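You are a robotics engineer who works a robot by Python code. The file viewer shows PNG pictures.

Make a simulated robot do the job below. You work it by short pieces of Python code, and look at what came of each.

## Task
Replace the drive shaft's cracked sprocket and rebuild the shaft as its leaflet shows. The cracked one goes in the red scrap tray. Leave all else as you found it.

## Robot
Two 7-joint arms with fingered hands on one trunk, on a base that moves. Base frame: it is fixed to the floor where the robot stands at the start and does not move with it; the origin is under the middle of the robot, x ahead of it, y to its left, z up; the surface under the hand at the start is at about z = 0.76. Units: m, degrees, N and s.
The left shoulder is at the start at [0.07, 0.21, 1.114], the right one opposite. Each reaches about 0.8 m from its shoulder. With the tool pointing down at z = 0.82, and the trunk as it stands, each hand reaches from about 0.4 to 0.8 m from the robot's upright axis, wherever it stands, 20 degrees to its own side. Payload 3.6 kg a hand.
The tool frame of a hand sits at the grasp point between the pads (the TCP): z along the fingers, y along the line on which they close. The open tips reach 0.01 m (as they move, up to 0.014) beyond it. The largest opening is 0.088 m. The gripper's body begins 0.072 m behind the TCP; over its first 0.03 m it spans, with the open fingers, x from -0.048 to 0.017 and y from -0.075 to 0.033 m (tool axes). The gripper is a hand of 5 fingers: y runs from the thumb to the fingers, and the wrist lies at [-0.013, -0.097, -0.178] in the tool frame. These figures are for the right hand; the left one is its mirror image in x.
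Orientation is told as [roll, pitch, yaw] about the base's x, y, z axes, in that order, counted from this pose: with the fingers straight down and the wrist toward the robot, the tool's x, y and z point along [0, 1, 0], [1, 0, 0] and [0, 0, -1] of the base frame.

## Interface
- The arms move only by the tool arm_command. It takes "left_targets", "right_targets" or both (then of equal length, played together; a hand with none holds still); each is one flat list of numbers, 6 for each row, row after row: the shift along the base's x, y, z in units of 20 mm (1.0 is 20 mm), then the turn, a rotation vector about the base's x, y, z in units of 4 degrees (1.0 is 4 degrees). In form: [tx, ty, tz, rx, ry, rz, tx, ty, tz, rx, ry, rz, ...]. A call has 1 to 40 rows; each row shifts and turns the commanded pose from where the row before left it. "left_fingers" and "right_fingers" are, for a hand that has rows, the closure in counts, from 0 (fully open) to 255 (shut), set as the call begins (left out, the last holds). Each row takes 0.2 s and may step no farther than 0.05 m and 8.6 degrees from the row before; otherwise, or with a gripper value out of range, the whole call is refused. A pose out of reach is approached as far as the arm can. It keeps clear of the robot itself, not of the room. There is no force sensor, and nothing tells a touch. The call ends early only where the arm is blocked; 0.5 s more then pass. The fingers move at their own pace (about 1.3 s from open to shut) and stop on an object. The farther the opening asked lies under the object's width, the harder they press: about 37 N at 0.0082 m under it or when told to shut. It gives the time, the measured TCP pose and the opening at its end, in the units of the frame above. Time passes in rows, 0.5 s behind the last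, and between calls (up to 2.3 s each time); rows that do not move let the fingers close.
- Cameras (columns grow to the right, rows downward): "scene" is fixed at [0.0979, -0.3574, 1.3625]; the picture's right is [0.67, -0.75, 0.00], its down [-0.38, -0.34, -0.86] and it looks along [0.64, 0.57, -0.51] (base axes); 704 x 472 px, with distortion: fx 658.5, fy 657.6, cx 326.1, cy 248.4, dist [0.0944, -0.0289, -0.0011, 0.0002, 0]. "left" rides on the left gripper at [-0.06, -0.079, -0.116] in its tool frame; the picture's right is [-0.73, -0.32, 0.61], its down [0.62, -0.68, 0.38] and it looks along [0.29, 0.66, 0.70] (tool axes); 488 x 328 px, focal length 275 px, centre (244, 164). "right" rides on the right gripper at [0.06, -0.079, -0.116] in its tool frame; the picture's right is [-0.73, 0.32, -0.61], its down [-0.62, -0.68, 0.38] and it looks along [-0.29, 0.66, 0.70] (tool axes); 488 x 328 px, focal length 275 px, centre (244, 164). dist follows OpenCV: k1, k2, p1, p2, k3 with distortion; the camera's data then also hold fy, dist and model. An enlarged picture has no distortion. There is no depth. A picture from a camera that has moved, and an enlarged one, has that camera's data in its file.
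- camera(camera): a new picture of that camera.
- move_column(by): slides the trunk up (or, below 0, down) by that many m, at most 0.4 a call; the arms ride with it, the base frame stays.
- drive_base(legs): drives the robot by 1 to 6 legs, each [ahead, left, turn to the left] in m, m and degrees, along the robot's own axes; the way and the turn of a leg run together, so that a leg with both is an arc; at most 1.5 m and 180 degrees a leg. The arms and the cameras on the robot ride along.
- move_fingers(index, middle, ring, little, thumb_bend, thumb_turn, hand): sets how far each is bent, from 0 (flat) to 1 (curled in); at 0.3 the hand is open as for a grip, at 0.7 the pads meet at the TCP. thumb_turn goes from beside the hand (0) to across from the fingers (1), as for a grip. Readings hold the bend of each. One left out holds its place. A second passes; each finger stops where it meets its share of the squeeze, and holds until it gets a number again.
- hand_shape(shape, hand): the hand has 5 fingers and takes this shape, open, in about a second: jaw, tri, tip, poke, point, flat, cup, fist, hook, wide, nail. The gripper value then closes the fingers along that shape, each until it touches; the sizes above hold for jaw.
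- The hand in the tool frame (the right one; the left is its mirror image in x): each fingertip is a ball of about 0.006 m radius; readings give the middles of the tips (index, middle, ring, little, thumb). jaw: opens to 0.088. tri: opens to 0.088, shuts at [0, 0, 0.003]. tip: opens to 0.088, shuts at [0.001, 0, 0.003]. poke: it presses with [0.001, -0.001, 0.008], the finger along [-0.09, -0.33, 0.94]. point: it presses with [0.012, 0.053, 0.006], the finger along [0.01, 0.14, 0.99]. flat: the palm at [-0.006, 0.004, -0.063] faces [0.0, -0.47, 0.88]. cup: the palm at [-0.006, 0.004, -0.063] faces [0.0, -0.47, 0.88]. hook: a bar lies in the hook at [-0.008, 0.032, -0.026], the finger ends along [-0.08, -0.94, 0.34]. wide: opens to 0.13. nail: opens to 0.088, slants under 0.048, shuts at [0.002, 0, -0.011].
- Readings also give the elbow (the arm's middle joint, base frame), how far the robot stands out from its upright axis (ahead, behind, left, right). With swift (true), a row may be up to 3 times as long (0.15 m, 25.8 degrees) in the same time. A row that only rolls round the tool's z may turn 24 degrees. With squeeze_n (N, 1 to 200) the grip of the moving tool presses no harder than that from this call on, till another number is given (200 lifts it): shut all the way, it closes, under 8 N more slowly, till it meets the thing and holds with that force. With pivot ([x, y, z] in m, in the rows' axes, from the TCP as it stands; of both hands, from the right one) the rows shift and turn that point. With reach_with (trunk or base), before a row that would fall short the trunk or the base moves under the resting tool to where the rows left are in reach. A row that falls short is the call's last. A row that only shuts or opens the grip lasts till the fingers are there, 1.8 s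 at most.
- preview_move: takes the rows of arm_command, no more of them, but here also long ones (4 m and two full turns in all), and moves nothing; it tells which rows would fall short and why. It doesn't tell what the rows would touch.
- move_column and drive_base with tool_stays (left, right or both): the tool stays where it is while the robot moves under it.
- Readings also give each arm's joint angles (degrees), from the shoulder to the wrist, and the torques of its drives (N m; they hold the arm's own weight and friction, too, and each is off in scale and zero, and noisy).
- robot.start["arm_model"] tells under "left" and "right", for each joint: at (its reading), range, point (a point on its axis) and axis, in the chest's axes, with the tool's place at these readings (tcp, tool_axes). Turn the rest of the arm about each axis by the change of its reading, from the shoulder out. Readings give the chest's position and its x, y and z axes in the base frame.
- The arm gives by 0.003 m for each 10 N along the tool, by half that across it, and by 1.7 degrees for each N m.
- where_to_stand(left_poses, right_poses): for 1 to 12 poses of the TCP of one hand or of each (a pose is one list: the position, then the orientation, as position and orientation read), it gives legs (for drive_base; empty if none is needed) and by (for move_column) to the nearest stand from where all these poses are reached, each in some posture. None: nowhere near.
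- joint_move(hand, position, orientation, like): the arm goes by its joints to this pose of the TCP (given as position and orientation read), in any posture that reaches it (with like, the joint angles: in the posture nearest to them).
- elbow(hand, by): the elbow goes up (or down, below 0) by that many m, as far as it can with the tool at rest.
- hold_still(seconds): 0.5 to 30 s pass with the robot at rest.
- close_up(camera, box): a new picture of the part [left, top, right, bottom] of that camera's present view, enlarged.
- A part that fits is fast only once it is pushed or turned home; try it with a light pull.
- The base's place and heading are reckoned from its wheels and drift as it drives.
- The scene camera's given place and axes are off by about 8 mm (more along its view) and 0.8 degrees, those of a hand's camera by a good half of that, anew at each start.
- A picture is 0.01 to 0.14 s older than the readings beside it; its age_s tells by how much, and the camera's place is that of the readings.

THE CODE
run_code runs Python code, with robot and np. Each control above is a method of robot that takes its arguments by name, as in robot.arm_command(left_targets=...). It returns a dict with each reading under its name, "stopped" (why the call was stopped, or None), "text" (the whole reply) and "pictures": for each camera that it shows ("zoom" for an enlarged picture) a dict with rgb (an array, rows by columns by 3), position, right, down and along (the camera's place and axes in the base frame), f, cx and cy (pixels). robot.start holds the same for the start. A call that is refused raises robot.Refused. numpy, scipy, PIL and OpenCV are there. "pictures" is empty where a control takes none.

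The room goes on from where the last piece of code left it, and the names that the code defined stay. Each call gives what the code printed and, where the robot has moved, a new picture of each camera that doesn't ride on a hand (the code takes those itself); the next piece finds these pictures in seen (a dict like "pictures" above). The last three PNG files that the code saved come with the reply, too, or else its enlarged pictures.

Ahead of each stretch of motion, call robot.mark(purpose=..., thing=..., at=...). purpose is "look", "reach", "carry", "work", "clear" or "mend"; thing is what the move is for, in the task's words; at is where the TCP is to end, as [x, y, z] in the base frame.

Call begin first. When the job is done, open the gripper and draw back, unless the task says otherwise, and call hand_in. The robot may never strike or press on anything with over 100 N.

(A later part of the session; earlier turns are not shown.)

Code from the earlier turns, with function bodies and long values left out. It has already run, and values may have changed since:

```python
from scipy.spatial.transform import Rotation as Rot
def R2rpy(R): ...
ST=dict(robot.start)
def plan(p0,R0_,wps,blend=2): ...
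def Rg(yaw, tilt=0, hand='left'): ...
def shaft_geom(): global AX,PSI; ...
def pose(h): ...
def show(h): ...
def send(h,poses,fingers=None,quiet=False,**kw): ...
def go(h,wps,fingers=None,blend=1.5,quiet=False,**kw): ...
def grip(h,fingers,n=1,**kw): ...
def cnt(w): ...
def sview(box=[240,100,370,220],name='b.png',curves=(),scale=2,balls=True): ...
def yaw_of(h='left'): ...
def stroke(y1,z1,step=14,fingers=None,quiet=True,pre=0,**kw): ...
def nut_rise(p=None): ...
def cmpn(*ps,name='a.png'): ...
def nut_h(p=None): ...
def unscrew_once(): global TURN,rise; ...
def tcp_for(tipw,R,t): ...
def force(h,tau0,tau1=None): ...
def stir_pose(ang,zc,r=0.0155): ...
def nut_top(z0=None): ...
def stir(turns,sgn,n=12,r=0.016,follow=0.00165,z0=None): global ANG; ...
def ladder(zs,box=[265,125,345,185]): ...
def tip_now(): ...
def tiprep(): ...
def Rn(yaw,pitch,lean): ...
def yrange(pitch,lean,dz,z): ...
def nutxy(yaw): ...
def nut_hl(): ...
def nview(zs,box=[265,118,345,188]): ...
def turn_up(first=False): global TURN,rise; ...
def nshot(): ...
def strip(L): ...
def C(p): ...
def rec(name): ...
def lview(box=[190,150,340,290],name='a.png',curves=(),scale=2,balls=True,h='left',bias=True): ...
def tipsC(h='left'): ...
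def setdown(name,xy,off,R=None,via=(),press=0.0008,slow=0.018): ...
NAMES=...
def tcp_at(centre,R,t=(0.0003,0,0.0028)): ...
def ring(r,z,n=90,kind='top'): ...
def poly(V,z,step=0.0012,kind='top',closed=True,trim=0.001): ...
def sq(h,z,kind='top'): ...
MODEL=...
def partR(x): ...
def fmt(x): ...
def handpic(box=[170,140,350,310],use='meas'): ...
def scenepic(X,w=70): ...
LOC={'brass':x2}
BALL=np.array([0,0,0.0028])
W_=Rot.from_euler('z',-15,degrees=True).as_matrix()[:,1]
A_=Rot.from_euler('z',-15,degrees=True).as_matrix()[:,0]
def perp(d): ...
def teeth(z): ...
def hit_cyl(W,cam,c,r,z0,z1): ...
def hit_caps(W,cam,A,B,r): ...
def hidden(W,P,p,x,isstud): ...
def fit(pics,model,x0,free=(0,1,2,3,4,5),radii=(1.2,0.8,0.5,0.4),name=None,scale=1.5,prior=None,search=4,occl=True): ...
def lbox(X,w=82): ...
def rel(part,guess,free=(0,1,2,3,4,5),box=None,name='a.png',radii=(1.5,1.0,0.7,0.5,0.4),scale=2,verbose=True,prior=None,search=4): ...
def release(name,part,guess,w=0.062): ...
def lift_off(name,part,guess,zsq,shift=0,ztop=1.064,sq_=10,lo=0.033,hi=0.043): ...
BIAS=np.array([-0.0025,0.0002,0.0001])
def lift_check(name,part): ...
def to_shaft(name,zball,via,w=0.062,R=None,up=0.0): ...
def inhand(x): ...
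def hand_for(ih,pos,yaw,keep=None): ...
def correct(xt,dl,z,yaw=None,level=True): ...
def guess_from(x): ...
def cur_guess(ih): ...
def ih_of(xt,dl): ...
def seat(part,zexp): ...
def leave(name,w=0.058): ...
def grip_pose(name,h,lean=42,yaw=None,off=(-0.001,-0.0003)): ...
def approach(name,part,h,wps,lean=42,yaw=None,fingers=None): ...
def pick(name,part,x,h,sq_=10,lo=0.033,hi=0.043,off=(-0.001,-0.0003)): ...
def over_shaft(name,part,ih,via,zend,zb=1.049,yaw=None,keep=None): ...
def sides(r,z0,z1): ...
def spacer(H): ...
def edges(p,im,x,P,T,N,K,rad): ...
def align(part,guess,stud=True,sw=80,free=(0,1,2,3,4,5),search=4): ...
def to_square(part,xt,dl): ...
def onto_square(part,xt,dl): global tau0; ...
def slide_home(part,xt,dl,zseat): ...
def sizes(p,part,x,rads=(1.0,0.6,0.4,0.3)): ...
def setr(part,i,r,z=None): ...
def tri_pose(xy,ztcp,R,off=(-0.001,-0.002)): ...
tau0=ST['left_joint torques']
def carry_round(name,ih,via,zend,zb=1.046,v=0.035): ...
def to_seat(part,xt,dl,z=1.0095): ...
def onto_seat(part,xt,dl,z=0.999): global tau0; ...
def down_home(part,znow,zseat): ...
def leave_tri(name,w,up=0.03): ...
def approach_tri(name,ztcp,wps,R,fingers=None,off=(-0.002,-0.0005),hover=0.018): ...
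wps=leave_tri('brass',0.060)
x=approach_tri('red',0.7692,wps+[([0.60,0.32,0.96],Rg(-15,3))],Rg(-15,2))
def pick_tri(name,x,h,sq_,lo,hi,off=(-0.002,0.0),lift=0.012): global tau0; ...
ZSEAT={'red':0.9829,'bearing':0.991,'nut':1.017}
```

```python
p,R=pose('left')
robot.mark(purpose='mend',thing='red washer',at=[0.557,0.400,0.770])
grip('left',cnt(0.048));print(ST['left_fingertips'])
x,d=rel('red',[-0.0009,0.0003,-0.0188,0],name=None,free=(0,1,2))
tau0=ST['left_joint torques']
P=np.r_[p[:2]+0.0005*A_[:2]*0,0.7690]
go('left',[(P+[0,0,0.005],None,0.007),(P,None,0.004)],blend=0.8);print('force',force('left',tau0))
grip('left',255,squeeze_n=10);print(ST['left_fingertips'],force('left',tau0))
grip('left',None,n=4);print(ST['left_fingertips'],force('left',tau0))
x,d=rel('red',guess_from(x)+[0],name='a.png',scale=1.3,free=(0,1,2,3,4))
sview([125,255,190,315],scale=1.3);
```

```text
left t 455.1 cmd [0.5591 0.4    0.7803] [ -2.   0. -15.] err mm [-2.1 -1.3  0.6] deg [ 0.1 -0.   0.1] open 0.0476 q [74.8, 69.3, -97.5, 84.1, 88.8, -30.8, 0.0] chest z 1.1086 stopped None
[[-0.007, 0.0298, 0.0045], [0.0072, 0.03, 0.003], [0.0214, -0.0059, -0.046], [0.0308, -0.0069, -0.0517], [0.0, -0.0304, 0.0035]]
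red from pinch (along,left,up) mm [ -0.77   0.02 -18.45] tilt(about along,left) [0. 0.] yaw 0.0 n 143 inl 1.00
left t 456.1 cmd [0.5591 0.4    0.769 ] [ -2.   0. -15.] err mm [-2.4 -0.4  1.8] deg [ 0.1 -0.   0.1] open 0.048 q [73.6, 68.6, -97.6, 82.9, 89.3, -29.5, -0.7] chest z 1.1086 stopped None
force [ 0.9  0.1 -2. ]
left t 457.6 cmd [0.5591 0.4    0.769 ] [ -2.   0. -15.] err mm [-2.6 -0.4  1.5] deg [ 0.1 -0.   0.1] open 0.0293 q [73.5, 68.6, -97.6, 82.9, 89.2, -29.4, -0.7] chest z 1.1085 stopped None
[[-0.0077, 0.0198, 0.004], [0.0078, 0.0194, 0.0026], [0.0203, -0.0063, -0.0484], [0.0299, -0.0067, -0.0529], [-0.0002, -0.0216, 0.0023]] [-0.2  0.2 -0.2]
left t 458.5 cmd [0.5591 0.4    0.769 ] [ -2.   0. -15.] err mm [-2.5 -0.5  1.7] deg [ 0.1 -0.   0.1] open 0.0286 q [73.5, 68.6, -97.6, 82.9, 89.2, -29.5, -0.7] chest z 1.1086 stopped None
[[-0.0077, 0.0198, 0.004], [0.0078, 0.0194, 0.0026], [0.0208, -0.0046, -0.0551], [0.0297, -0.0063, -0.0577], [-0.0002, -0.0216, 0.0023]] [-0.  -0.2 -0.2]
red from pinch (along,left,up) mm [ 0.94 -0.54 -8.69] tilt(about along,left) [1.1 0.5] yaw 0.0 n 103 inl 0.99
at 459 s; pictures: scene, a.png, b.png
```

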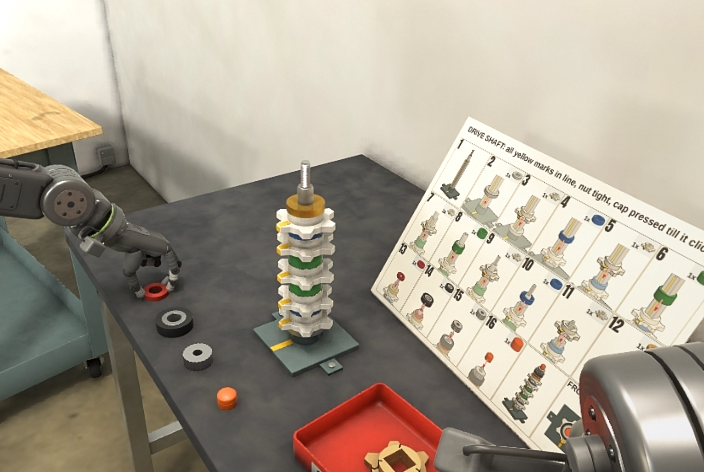

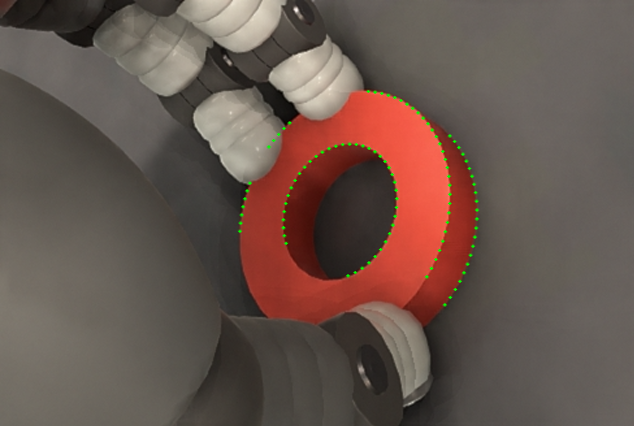

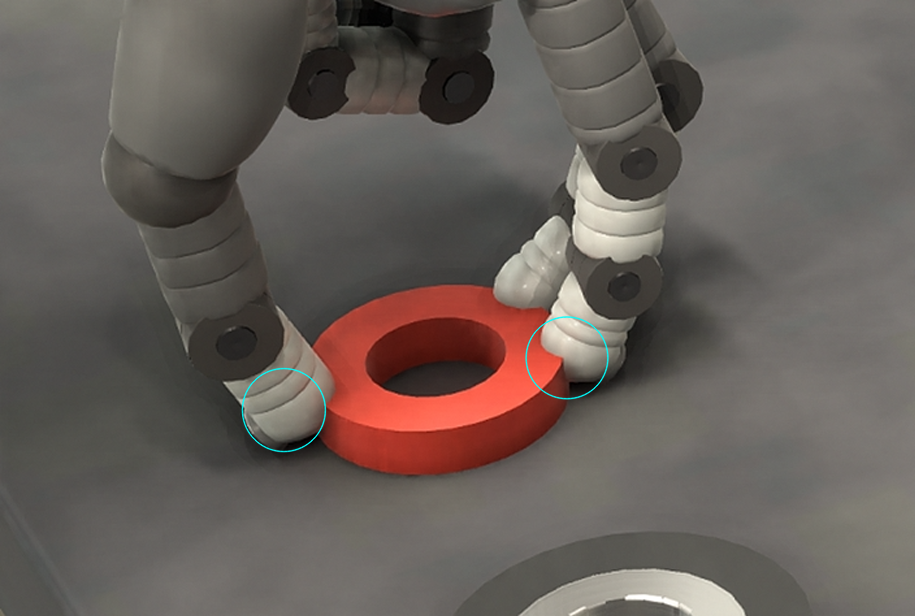

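```python
ih=inhand(x)
robot.mark(purpose='carry',thing='red washer',at=[0.631,0.151,0.993])
p,R=pose('left')
go('left',[(p+[0,0,0.012],None,0.008)],blend=0.8)
x,d=rel('red',cur_guess(ih),name='a.png',scale=1.3,free=(0,1,2,3,4));print(ST['left_fingertips'])
sview([125,250,190,310],scale=1.3);
```

```text
left t 459.5 cmd [0.5591 0.4    0.781 ] [ -2.   0. -15.] err mm [-2.6  0.8  0.5] deg [ 0.1 -0.   0.1] open 0.0283 q [74.6, 69.5, -97.0, 84.3, 88.6, -31.1, 0.1] chest z 1.1085 stopped None
red from pinch (along,left,up) mm [ 0.52 -1.08 -8.42] tilt(about along,left) [-0.2  0.9] yaw 0.0 n 107 inl 0.98
[[-0.0077, 0.0198, 0.004], [0.007, 0.0193, 0.0032], [0.0206, -0.0051, -0.0548], [0.0294, -0.0054, -0.0587], [-0.0002, -0.0216, 0.0023]]
at 460 s; pictures: scene, a.png, b.png
```

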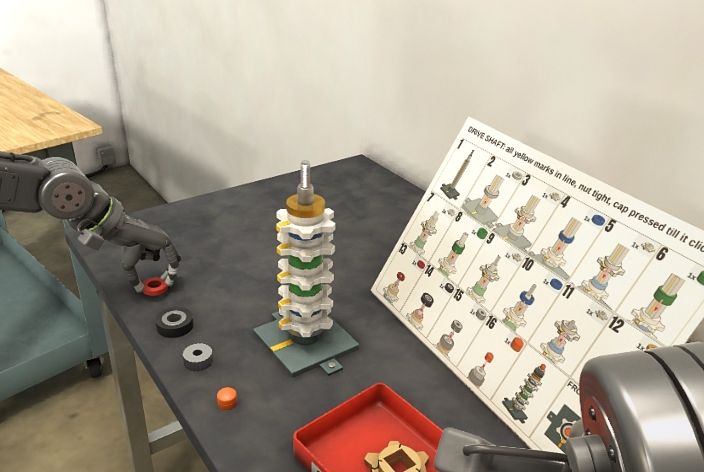

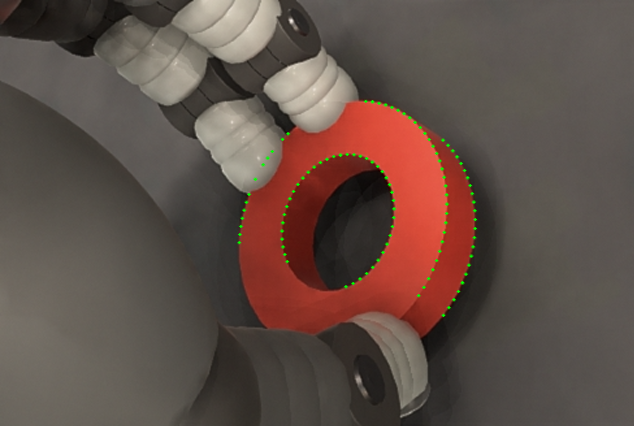

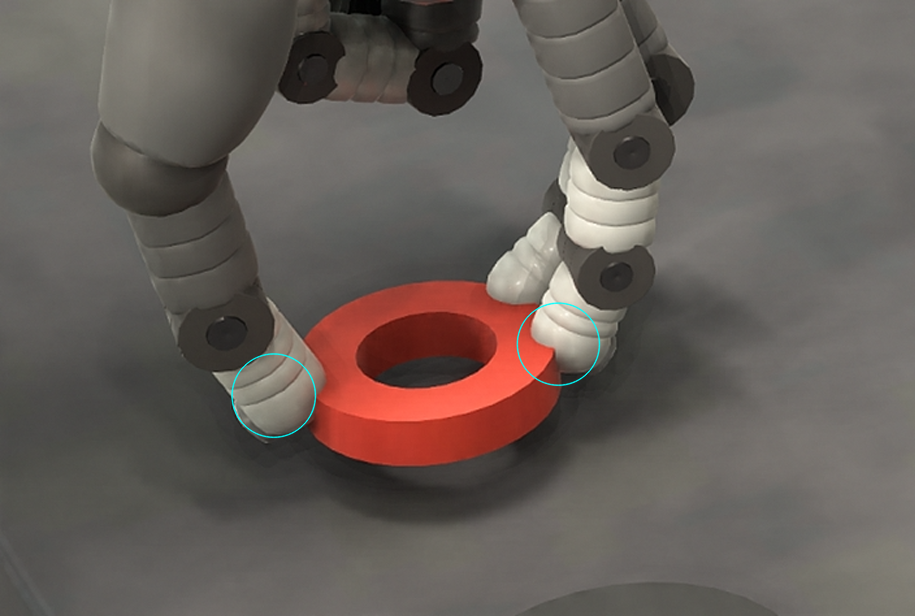

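```python
ih=inhand(x)
xt,dl=carry_round('red',ih,[(0.59,0.315,0.99,0.5),(0.618,0.215,None,0.9)],0.9829)
```

```text
left t 463.6 cmd [0.6332 0.1514 1.0571] [ -1.8  -0.9 -15. ] err mm [-3.  -1.1 -1.4] deg [ 0.2 -0.1  0.1] open 0.0281 q [104.0, 39.1, -88.5, 84.5, 80.8, -68.1, 34.1] chest z 1.1084 stopped None
red in pinch [ 0.7 -1.6 -8.7] hand off [0.8 0.  0.6] readings [-0.5 -1.4 -0. ] inl [(118, 0.93), (146, 0.77)]
 PART FROM AXIS mm [ 0.68 -0.57] z 1.0463 tilt [-0.8  0.2] yaw 0.0
at 464 s; pictures: scene, a.png
```

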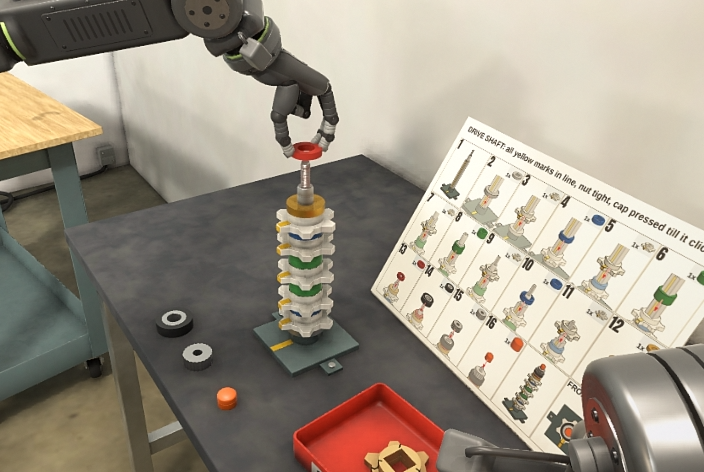

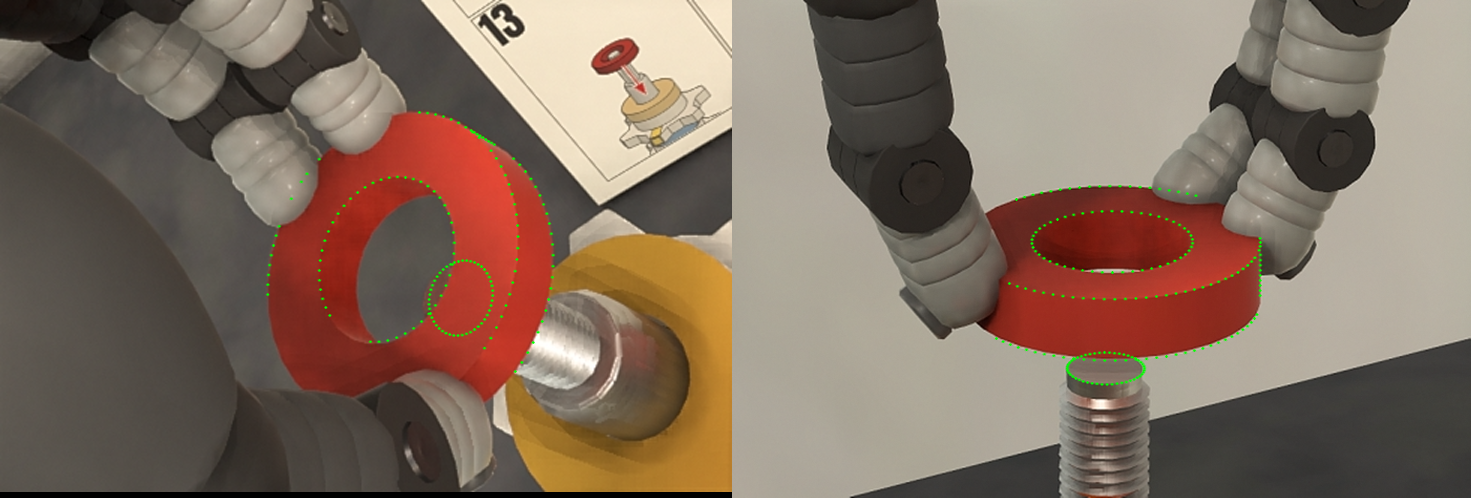

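```python
xt,dl=to_seat('red',xt,dl)
```

```text
left t 465.4 cmd [0.6325 0.1518 1.0203] [ -1.   -0.9 -15. ] err mm [-3.3 -0.6  0.8] deg [ 0.1 -0.   0.2] open 0.0281 q [101.0, 40.1, -90.7, 87.2, 77.3, -64.8, 36.5] chest z 1.1118 stopped None
 stud says hand off [ 1.09 -0.87  0.65] n 47 inl 1.00
red in pinch [ 0.2 -1.8 -8.2] hand off [ 0.2 -1.1  1.5] readings [-0.  -1.2  1.2] inl [(107, 0.99), (126, 0.78)]
 PART FROM AXIS mm [-1.1  -1.27] z 1.0109 tilt [-0.1  0.2] yaw 0.0
at 465 s; pictures: scene, c.png, a.png
```

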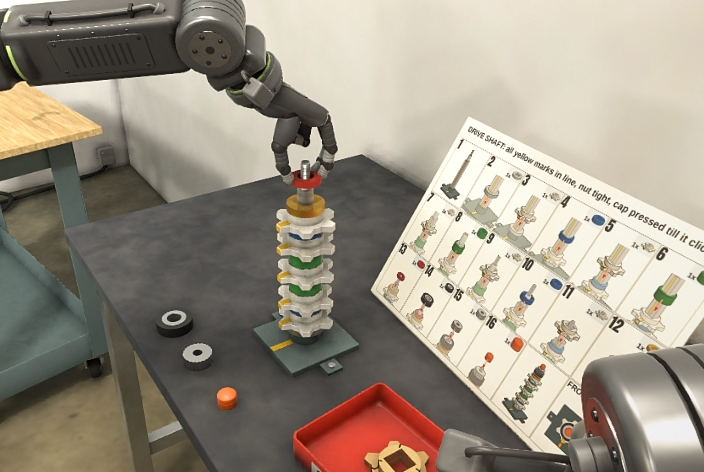

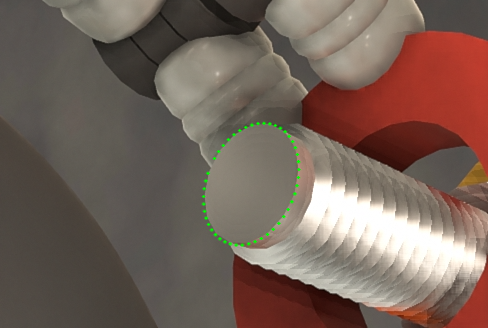

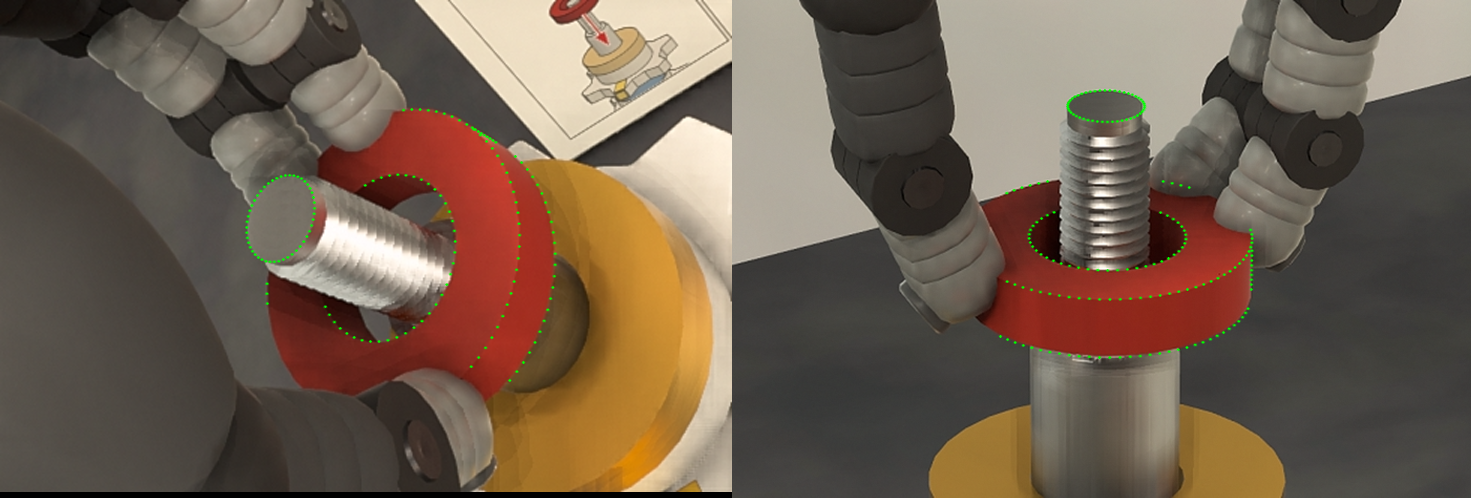

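```python
xt2=xt.copy();sh=np.r_[(AX-xt[:2])*0.25,0];xt2[:3]+=sh
xt,dl=onto_seat('red',xt2,dl+sh,z=1.0)
xs,i=fit([scenepic([*AX,1.005],80)],MODEL['red'],[*AX,1.0,0,0,0],free=(0,1,2),radii=(1,0.7,0.5,0.4),search=0,prior=[2e-4,2e-4,1e-2,1,1,0.1]);print(fmt(xs),i)
```

```text
left t 467.0 cmd [0.6333 0.1528 1.0094] [ -0.9  -1.1 -15. ] err mm [-3.1  0.6  1.6] deg [0.1 0.2 0.1] open 0.0281 q [100.0, 40.4, -90.9, 87.4, 76.5, -63.8, 36.7] chest z 1.1118 stopped None
force [ 0.7  0.6 -0.4]
 stud says hand off [ 1.55 -0.22  1.47] n 43 inl 0.84
red in pinch [ 0.3 -1.8 -8.3] hand off [ 0.2 -0.7  2.7] readings [ 0.  -0.   1.9] inl [(100, 0.98), (124, 0.79)]
 PART FROM AXIS mm [-0.33  0.05] z 1.0011 tilt [-0.7  0.4] yaw 0.0
xyz [0.631  0.1507 1.0011] tilt [0. 0.] yaw 0.0 n 113 inl 0.72
at 467 s; pictures: scene, c.png, a.png
```

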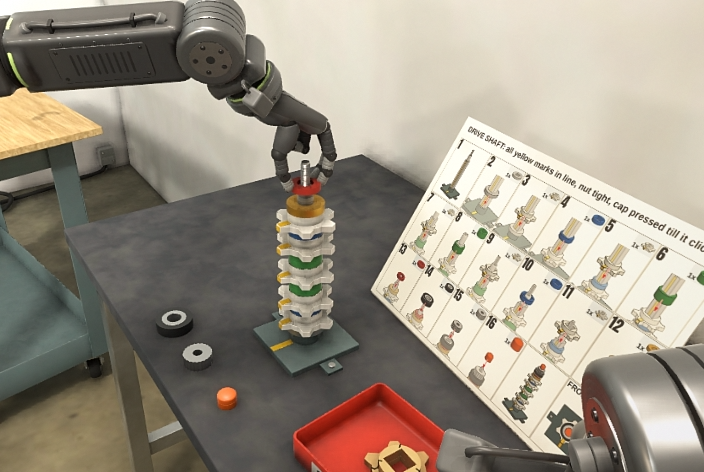

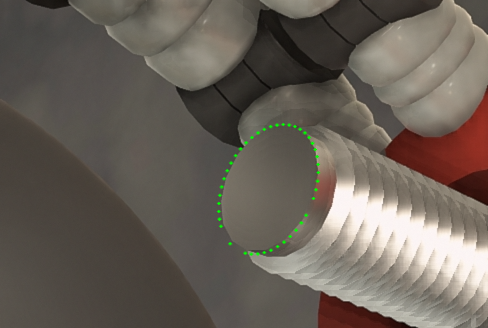

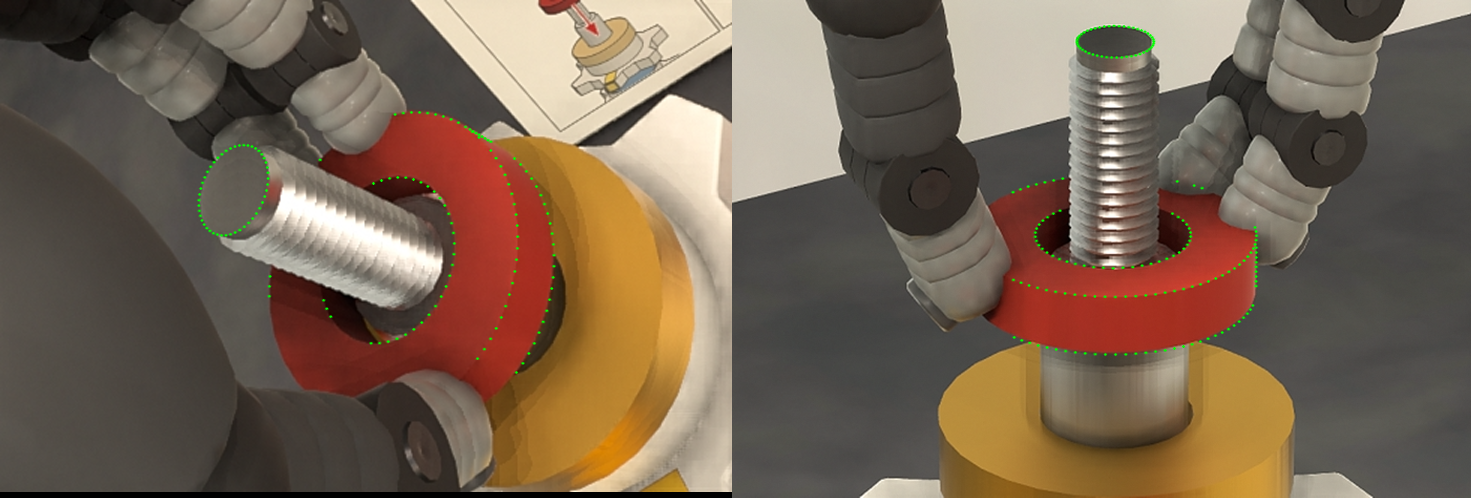

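```python
xs=down_home('red',1.0011,0.9830)
```

```text
left t 468.3 cmd [0.6333 0.1528 0.9913] [ -0.9  -1.1 -15. ] err mm [-3.1 -0.1  0.9] deg [0.1 0.2 0.2] open 0.0273 q [98.1, 40.9, -91.4, 88.5, 74.6, -62.3, 37.9] chest z 1.1118 stopped None
force [-0.6  0.4 -1.1]
seat: height over expected -0.82 mm xyz [0.6309 0.1507 0.9822] tilt [0. 0.] yaw -15.3 n 89 inl 0.74
at 468 s; pictures: scene, b.png
```

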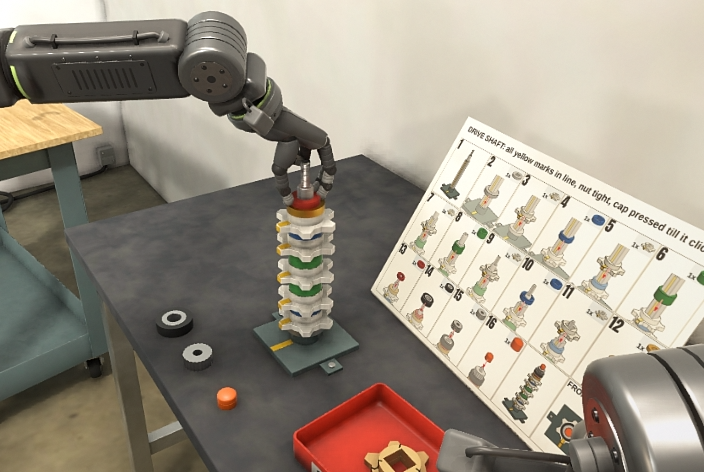

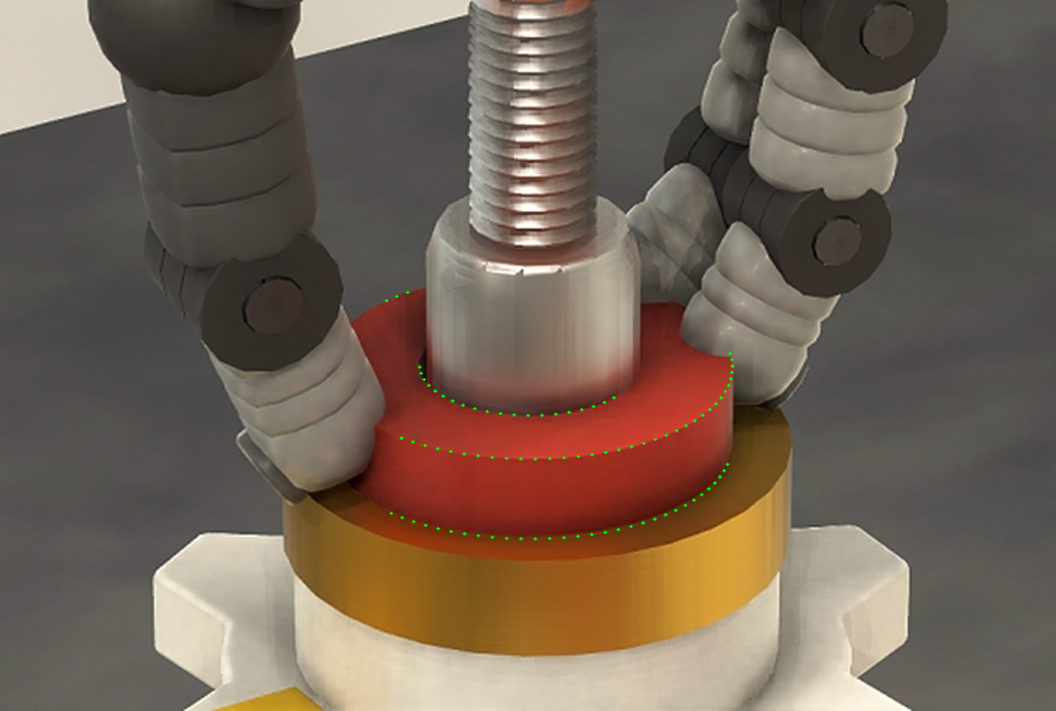

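```python
wps=leave_tri('red',0.066,up=0.025)
LOC['bearing'][:2]=[0.5281,0.3119]
x=approach_tri('bearing',0.7715,wps+[([0.585,0.275,0.97],Rg(-15,1))],Rg(-15,1),off=(-0.001,-0.0005),hover=0.022)
sview([130,255,230,350],scale=1.3);
```

```text
left t 474.4 cmd [0.5317 0.312  0.7934] [ -1.   0. -15.] err mm [-2.5 -1.6  0.5] deg [-0.2 -0.1 -0. ] open 0.0678 q [75.0, 69.3, -97.3, 103.0, 59.7, -36.5, 33.7] chest z 1.1136 stopped None
bearing from pinch (along,left,up) mm [ -2.34   1.59 -32.81] tilt(about along,left) [0. 0.] yaw 0.0 n 213 inl 0.92
xyz [0.5273 0.3143 0.7579] tilt [0. 0.] yaw 0.0 was xyz [0.5281 0.3119 0.7602] tilt [0. 0.] yaw 0.0
[[-0.0092, 0.0381, 0.0041], [0.0066, 0.0393, 0.0029], [0.0209, -0.0066, -0.0472], [0.0305, -0.007, -0.0519], [0.0002, -0.0398, 0.0031]] [[0.5636 0.2934 0.7896]
 [0.5689 0.3083 0.7905]
 [0.4908 0.3226 0.7904]]
at 474 s; pictures: scene, a.png, b.png
```

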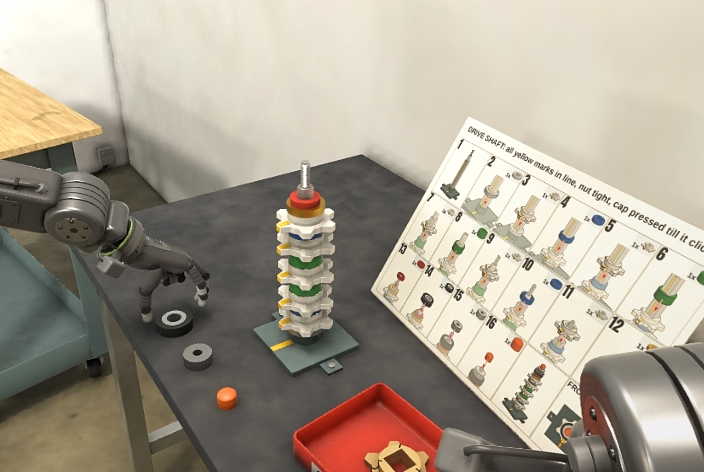

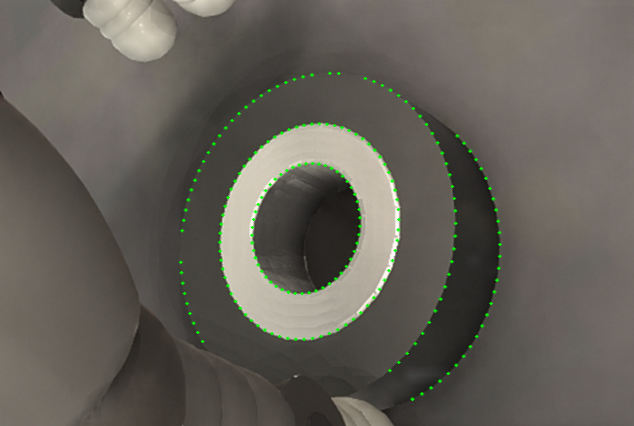

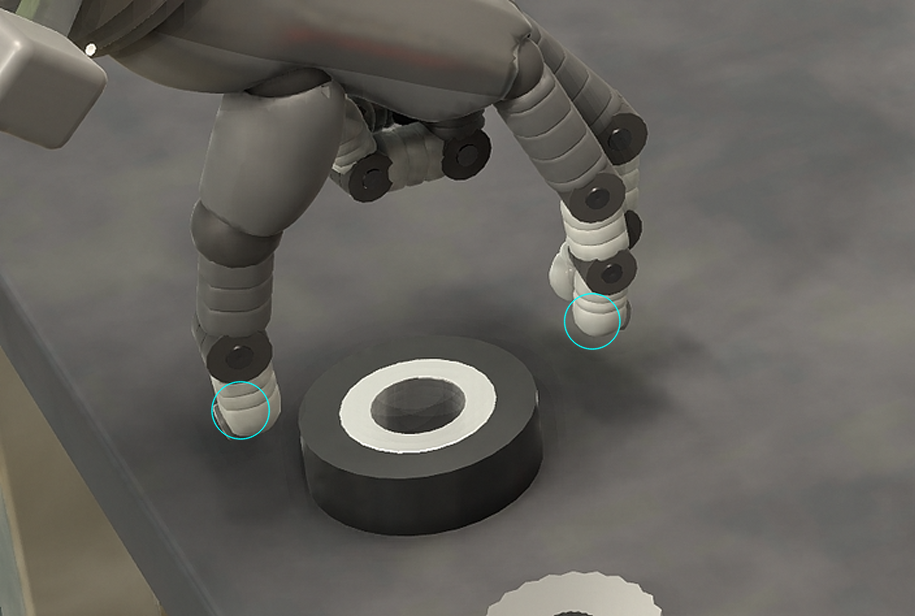

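```python
def pick_tri(name,x,h,sq_,off=(-0.001,0.0)):
    global tau0
    p,R=pose('left');E=Rot.from_euler('z',R2rpy(R)[2],degrees=True).as_matrix()
    P=p+(x[:3]+[0,0,h]-E@[off[0],off[1],0])-(p+BIAS+R@BALL);tau0=ST['left_joint torques']
    go('left',[(P+[0,0,0.007],None,0.009),(P,None,0.005)],blend=0.8);print('force',force('left',tau0))
    grip('left',255,squeeze_n=sq_)
    x,d=rel(name,guess_from(x)+[0],name='a.png',scale=1.3,free=(0,1,2,3,4));print(ST['left_fingertips'],force('left',tau0))
    return x
x[1]-=0.0008
x=pick_tri('bearing',x,0.0108,12)
sview([135,280,215,350],scale=1.3);
```

```text
left t 475.7 cmd [0.5308 0.3131 0.7714] [ -1.   0. -15.] err mm [-2.5 -0.2  0.2] deg [-0.2 -0.   0.1] open 0.0678 q [75.9, 68.2, -102.0, 101.3, 57.3, -32.9, 36.3] chest z 1.1104 stopped None
force [ 1.3 -0.4 -1.7]
left t 477.4 cmd [0.5308 0.3131 0.7714] [ -1.   0. -15.] err mm [-2.6 -0.3 -0.1] deg [-0.2 -0.   0.1] open 0.0461 q [75.8, 68.2, -102.0, 101.3, 57.2, -32.9, 36.3] chest z 1.1104 stopped None
bearing from pinch (along,left,up) mm [ -0.15   0.66 -10.64] tilt(about along,left) [ 0.  -0.8] yaw 0.0 n 176 inl 0.84
[[-0.0062, 0.0279, 0.003], [0.0073, 0.0281, 0.0024], [0.0209, -0.0066, -0.0472], [0.0305, -0.007, -0.0519], [-0.0002, -0.0305, 0.0022]] [-0.4 -0.2  0.7]
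at 477 s; pictures: scene, a.png, b.png
```

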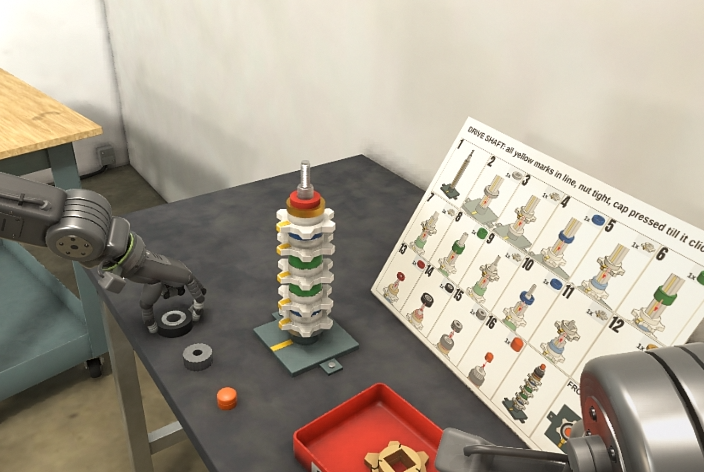

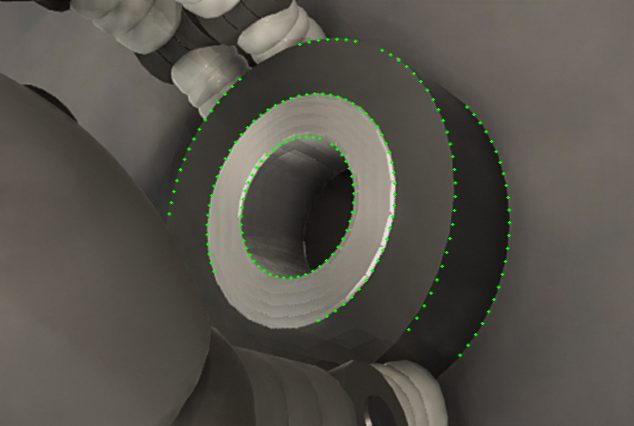

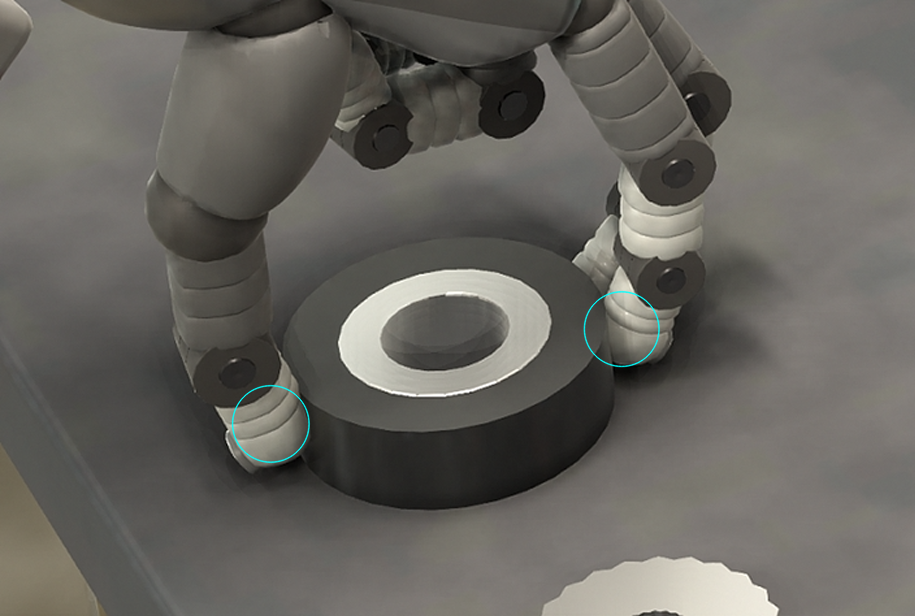

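```python
ih=inhand(x)
robot.mark(purpose='carry',thing='bearing',at=[0.631,0.151,1.003])
p,R=pose('left')
send('left',[(p,R)]*2+plan(p,R,[(p+[0,0,0.012],None,0.008)],0.8))
x,d=rel('bearing',cur_guess(ih),name='a.png',scale=1.3,free=(0,1,2,3,4));print(ST['left_fingertips'])
```

```text
left t 478.9 cmd [0.5308 0.3131 0.7834] [ -1.   0. -15.] err mm [-3.8 -2.3  0.8] deg [-0.2 -0.1  0.1] open 0.043 q [77.1, 69.0, -101.3, 102.5, 58.8, -34.6, 35.2] chest z 1.1104 stopped None
bearing from pinch (along,left,up) mm [ -0.25   0.36 -10.65] tilt(about along,left) [ 0.8 -0.5] yaw 0.0 n 172 inl 0.84
[[-0.0069, 0.0272, 0.0039], [0.0072, 0.0271, 0.0029], [0.0206, -0.0034, -0.0546], [0.0313, -0.0055, -0.0589], [0.0001, -0.0299, 0.003]]
at 479 s; pictures: scene, a.png
```

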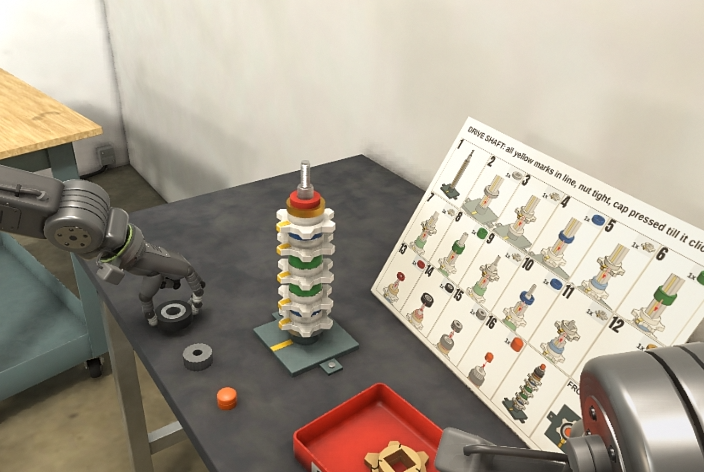

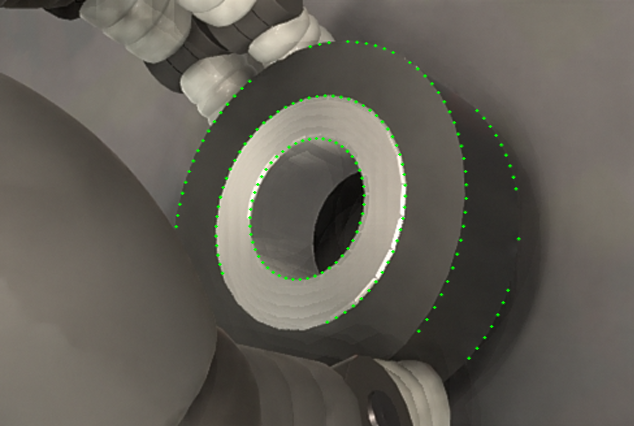

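```python
ih=inhand(x)
xt,dl=carry_round('bearing',ih,[(0.565,0.27,0.99,0.5),(0.605,0.21,None,0.9)],0.991)
```

```text
left t 483.0 cmd [0.6339 0.1499 1.0594] [ -1.8   0.5 -15. ] err mm [-1.9 -1.   0.2] deg [-0.   0.1  0. ] open 0.0426 q [105.0, 37.6, -89.2, 81.9, 83.1, -69.2, 32.6] chest z 1.1089 stopped None
bearing in pinch [ -0.2   0.2 -10.9] hand off [ 1.9 -0.4  1.2] readings [ 0.7 -1.8  0.9] inl [(203, 0.82), (202, 0.76)]
 PART FROM AXIS mm [ 2.03 -0.39] z 1.0470 tilt [0.6 0.1] yaw -0.0
at 483 s; pictures: scene, a.png
```

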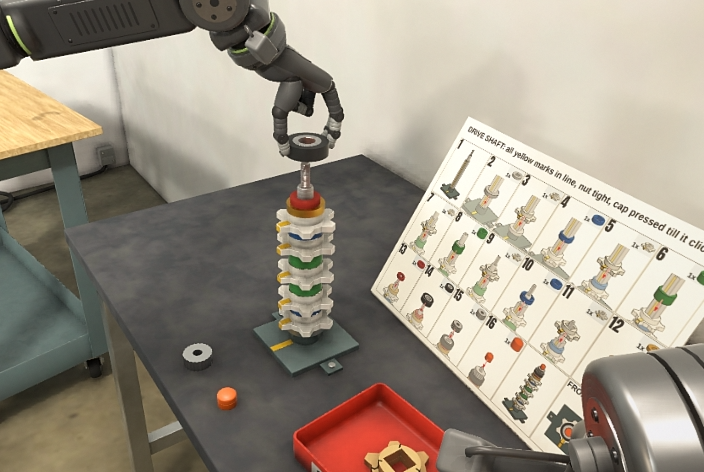

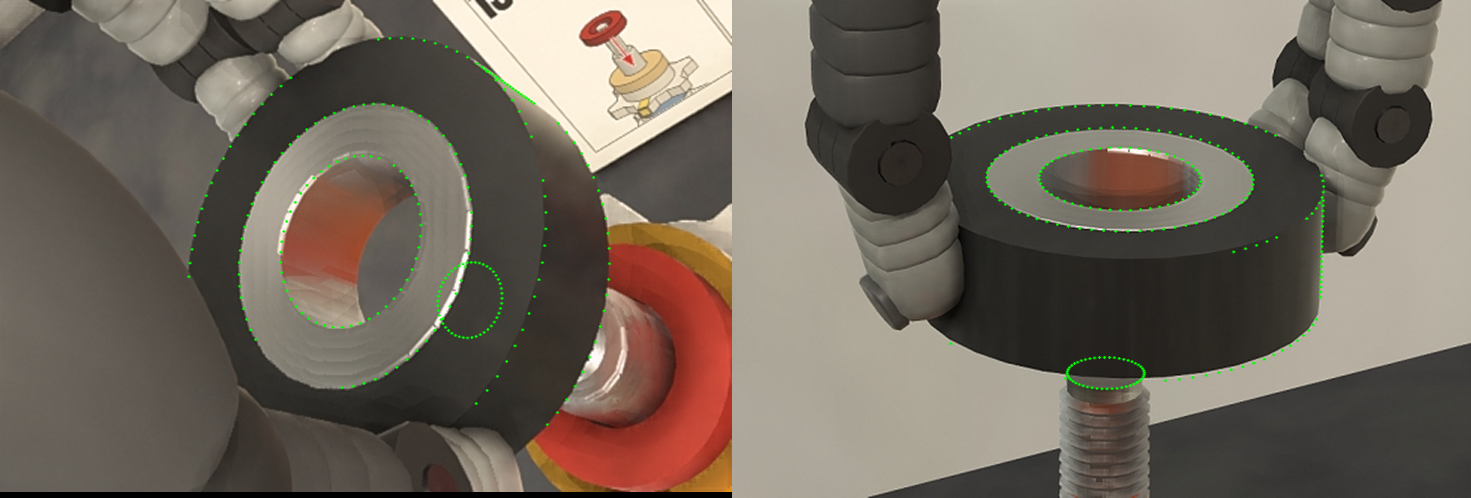

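```python
sh=np.array([-0.0007,-0.0004,0]);xt2=xt.copy();xt2[:3]+=sh
xt,dl=to_seat('bearing',xt2,dl+sh,z=1.009)
```

```text
left t 484.7 cmd [0.6326 0.1508 1.0213] [ -2.3   0.3 -15. ] err mm [-2.2 -0.1  1.7] deg [ 0.3 -0.1  0.1] open 0.0424 q [101.2, 39.6, -90.0, 85.5, 79.6, -65.6, 35.0] chest z 1.1089 stopped None
 stud says hand off [2.55 0.38 2.21] n 31 inl 0.87
bearing in pinch [ -0.3  -0.5 -10.8] hand off [2.  0.4 2.5] readings [-0.2 -0.8  1.8] inl [(182, 0.88), (192, 0.53)]
 PART FROM AXIS mm [0.58 0.54] z 1.0103 tilt [-0.7  0.3] yaw -0.0
at 485 s; pictures: scene, c.png, a.png
```

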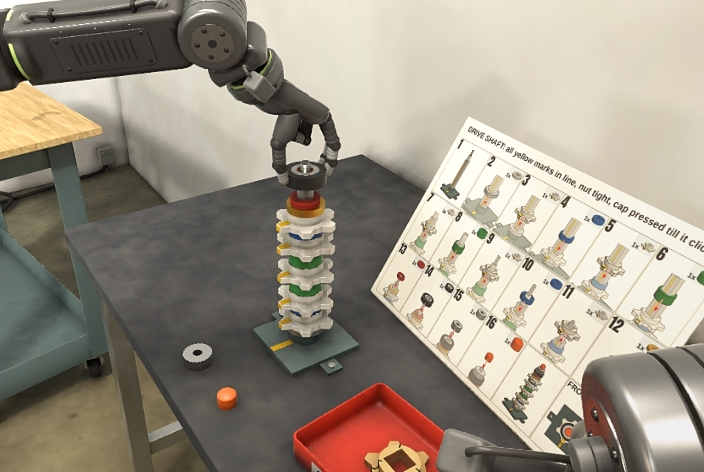

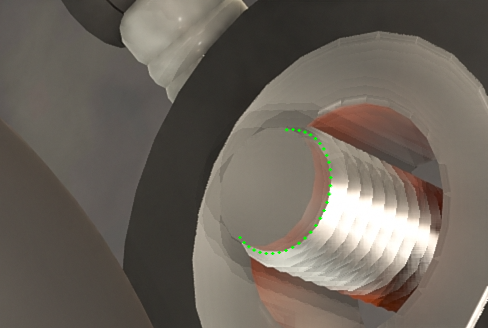

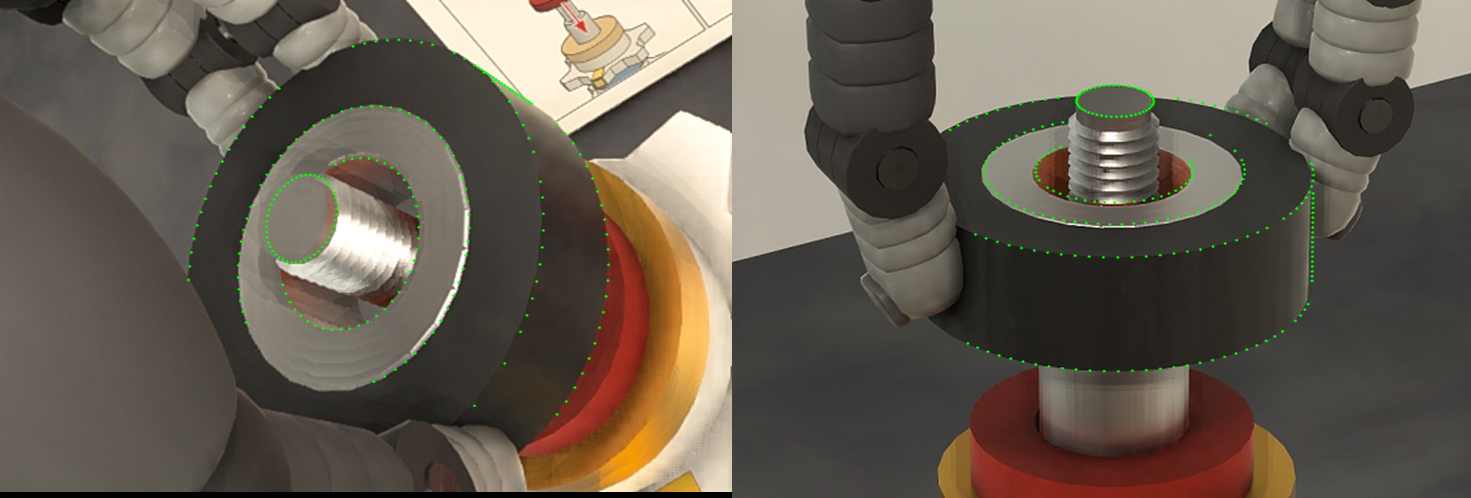

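```python
ih=ih_of(xt,dl);p,R=pose('left');tau0=ST['left_joint torques']
go('left',[(p+[0.0001,0.0001,-0.0115],None,0.003)],blend=0.8);print('force',force('left',tau0))
xs=seat('bearing',0.9992)
x,d=rel('bearing',cur_guess(ih),name='a.png',scale=1.3,free=(0,1,2,3,4))
```

```text
left t 486.0 cmd [0.6327 0.1509 1.0098] [ -2.3   0.3 -15. ] err mm [-1.8  0.6  1.6] deg [ 0.3 -0.1  0. ] open 0.0421 q [100.0, 39.8, -90.3, 86.0, 78.6, -64.5, 35.5] chest z 1.1089 stopped None
force [0.7 0.5 0. ]
seat: height over expected -0.56 mm xyz [0.6311 0.1507 0.9986] tilt [0. 0.] yaw -15.3 n 147 inl 0.82
bearing from pinch (along,left,up) mm [  0.01   0.16 -10.89] tilt(about along,left) [-1.  -0.1] yaw -0.0 n 149 inl 0.87
at 486 s; pictures: scene, b.png, a.png
```

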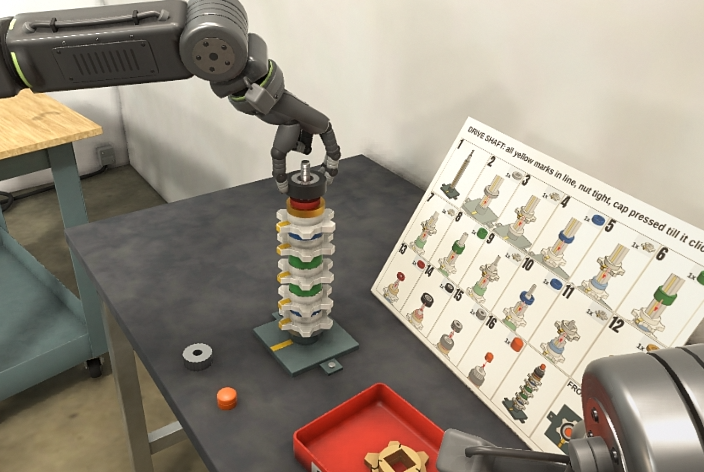

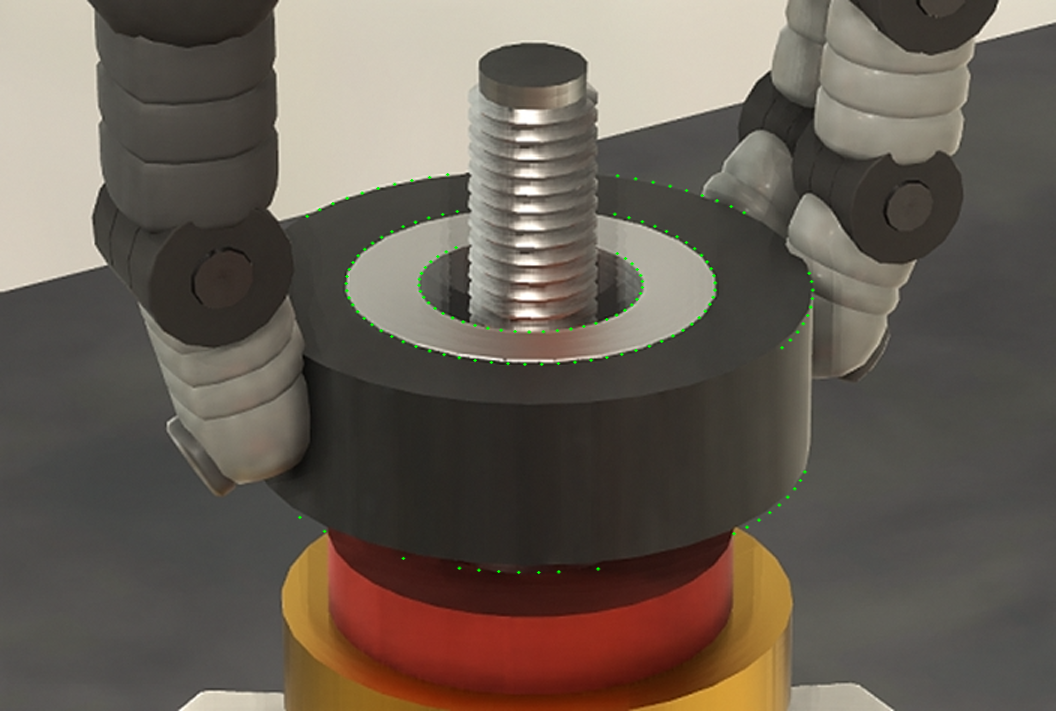

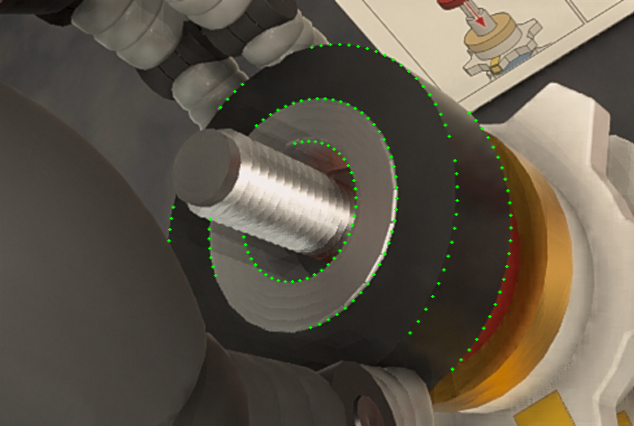

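```python
xs=down_home('bearing',0.9986,0.9898)
```

```text
left t 487.2 cmd [0.6327 0.1509 1.001 ] [ -2.3   0.3 -15. ] err mm [-2.1 -0.2  1.5] deg [ 0.3 -0.2  0.1] open 0.0421 q [99.1, 40.1, -90.5, 86.6, 77.6, -63.8, 36.2] chest z 1.109 stopped None
force [-0.6 -0.  -1.8]
seat: height over expected 0.26 mm xyz [0.631  0.1506 0.9901] tilt [0. 0.] yaw -15.3 n 181 inl 0.63
at 487 s; pictures: scene, b.png
```

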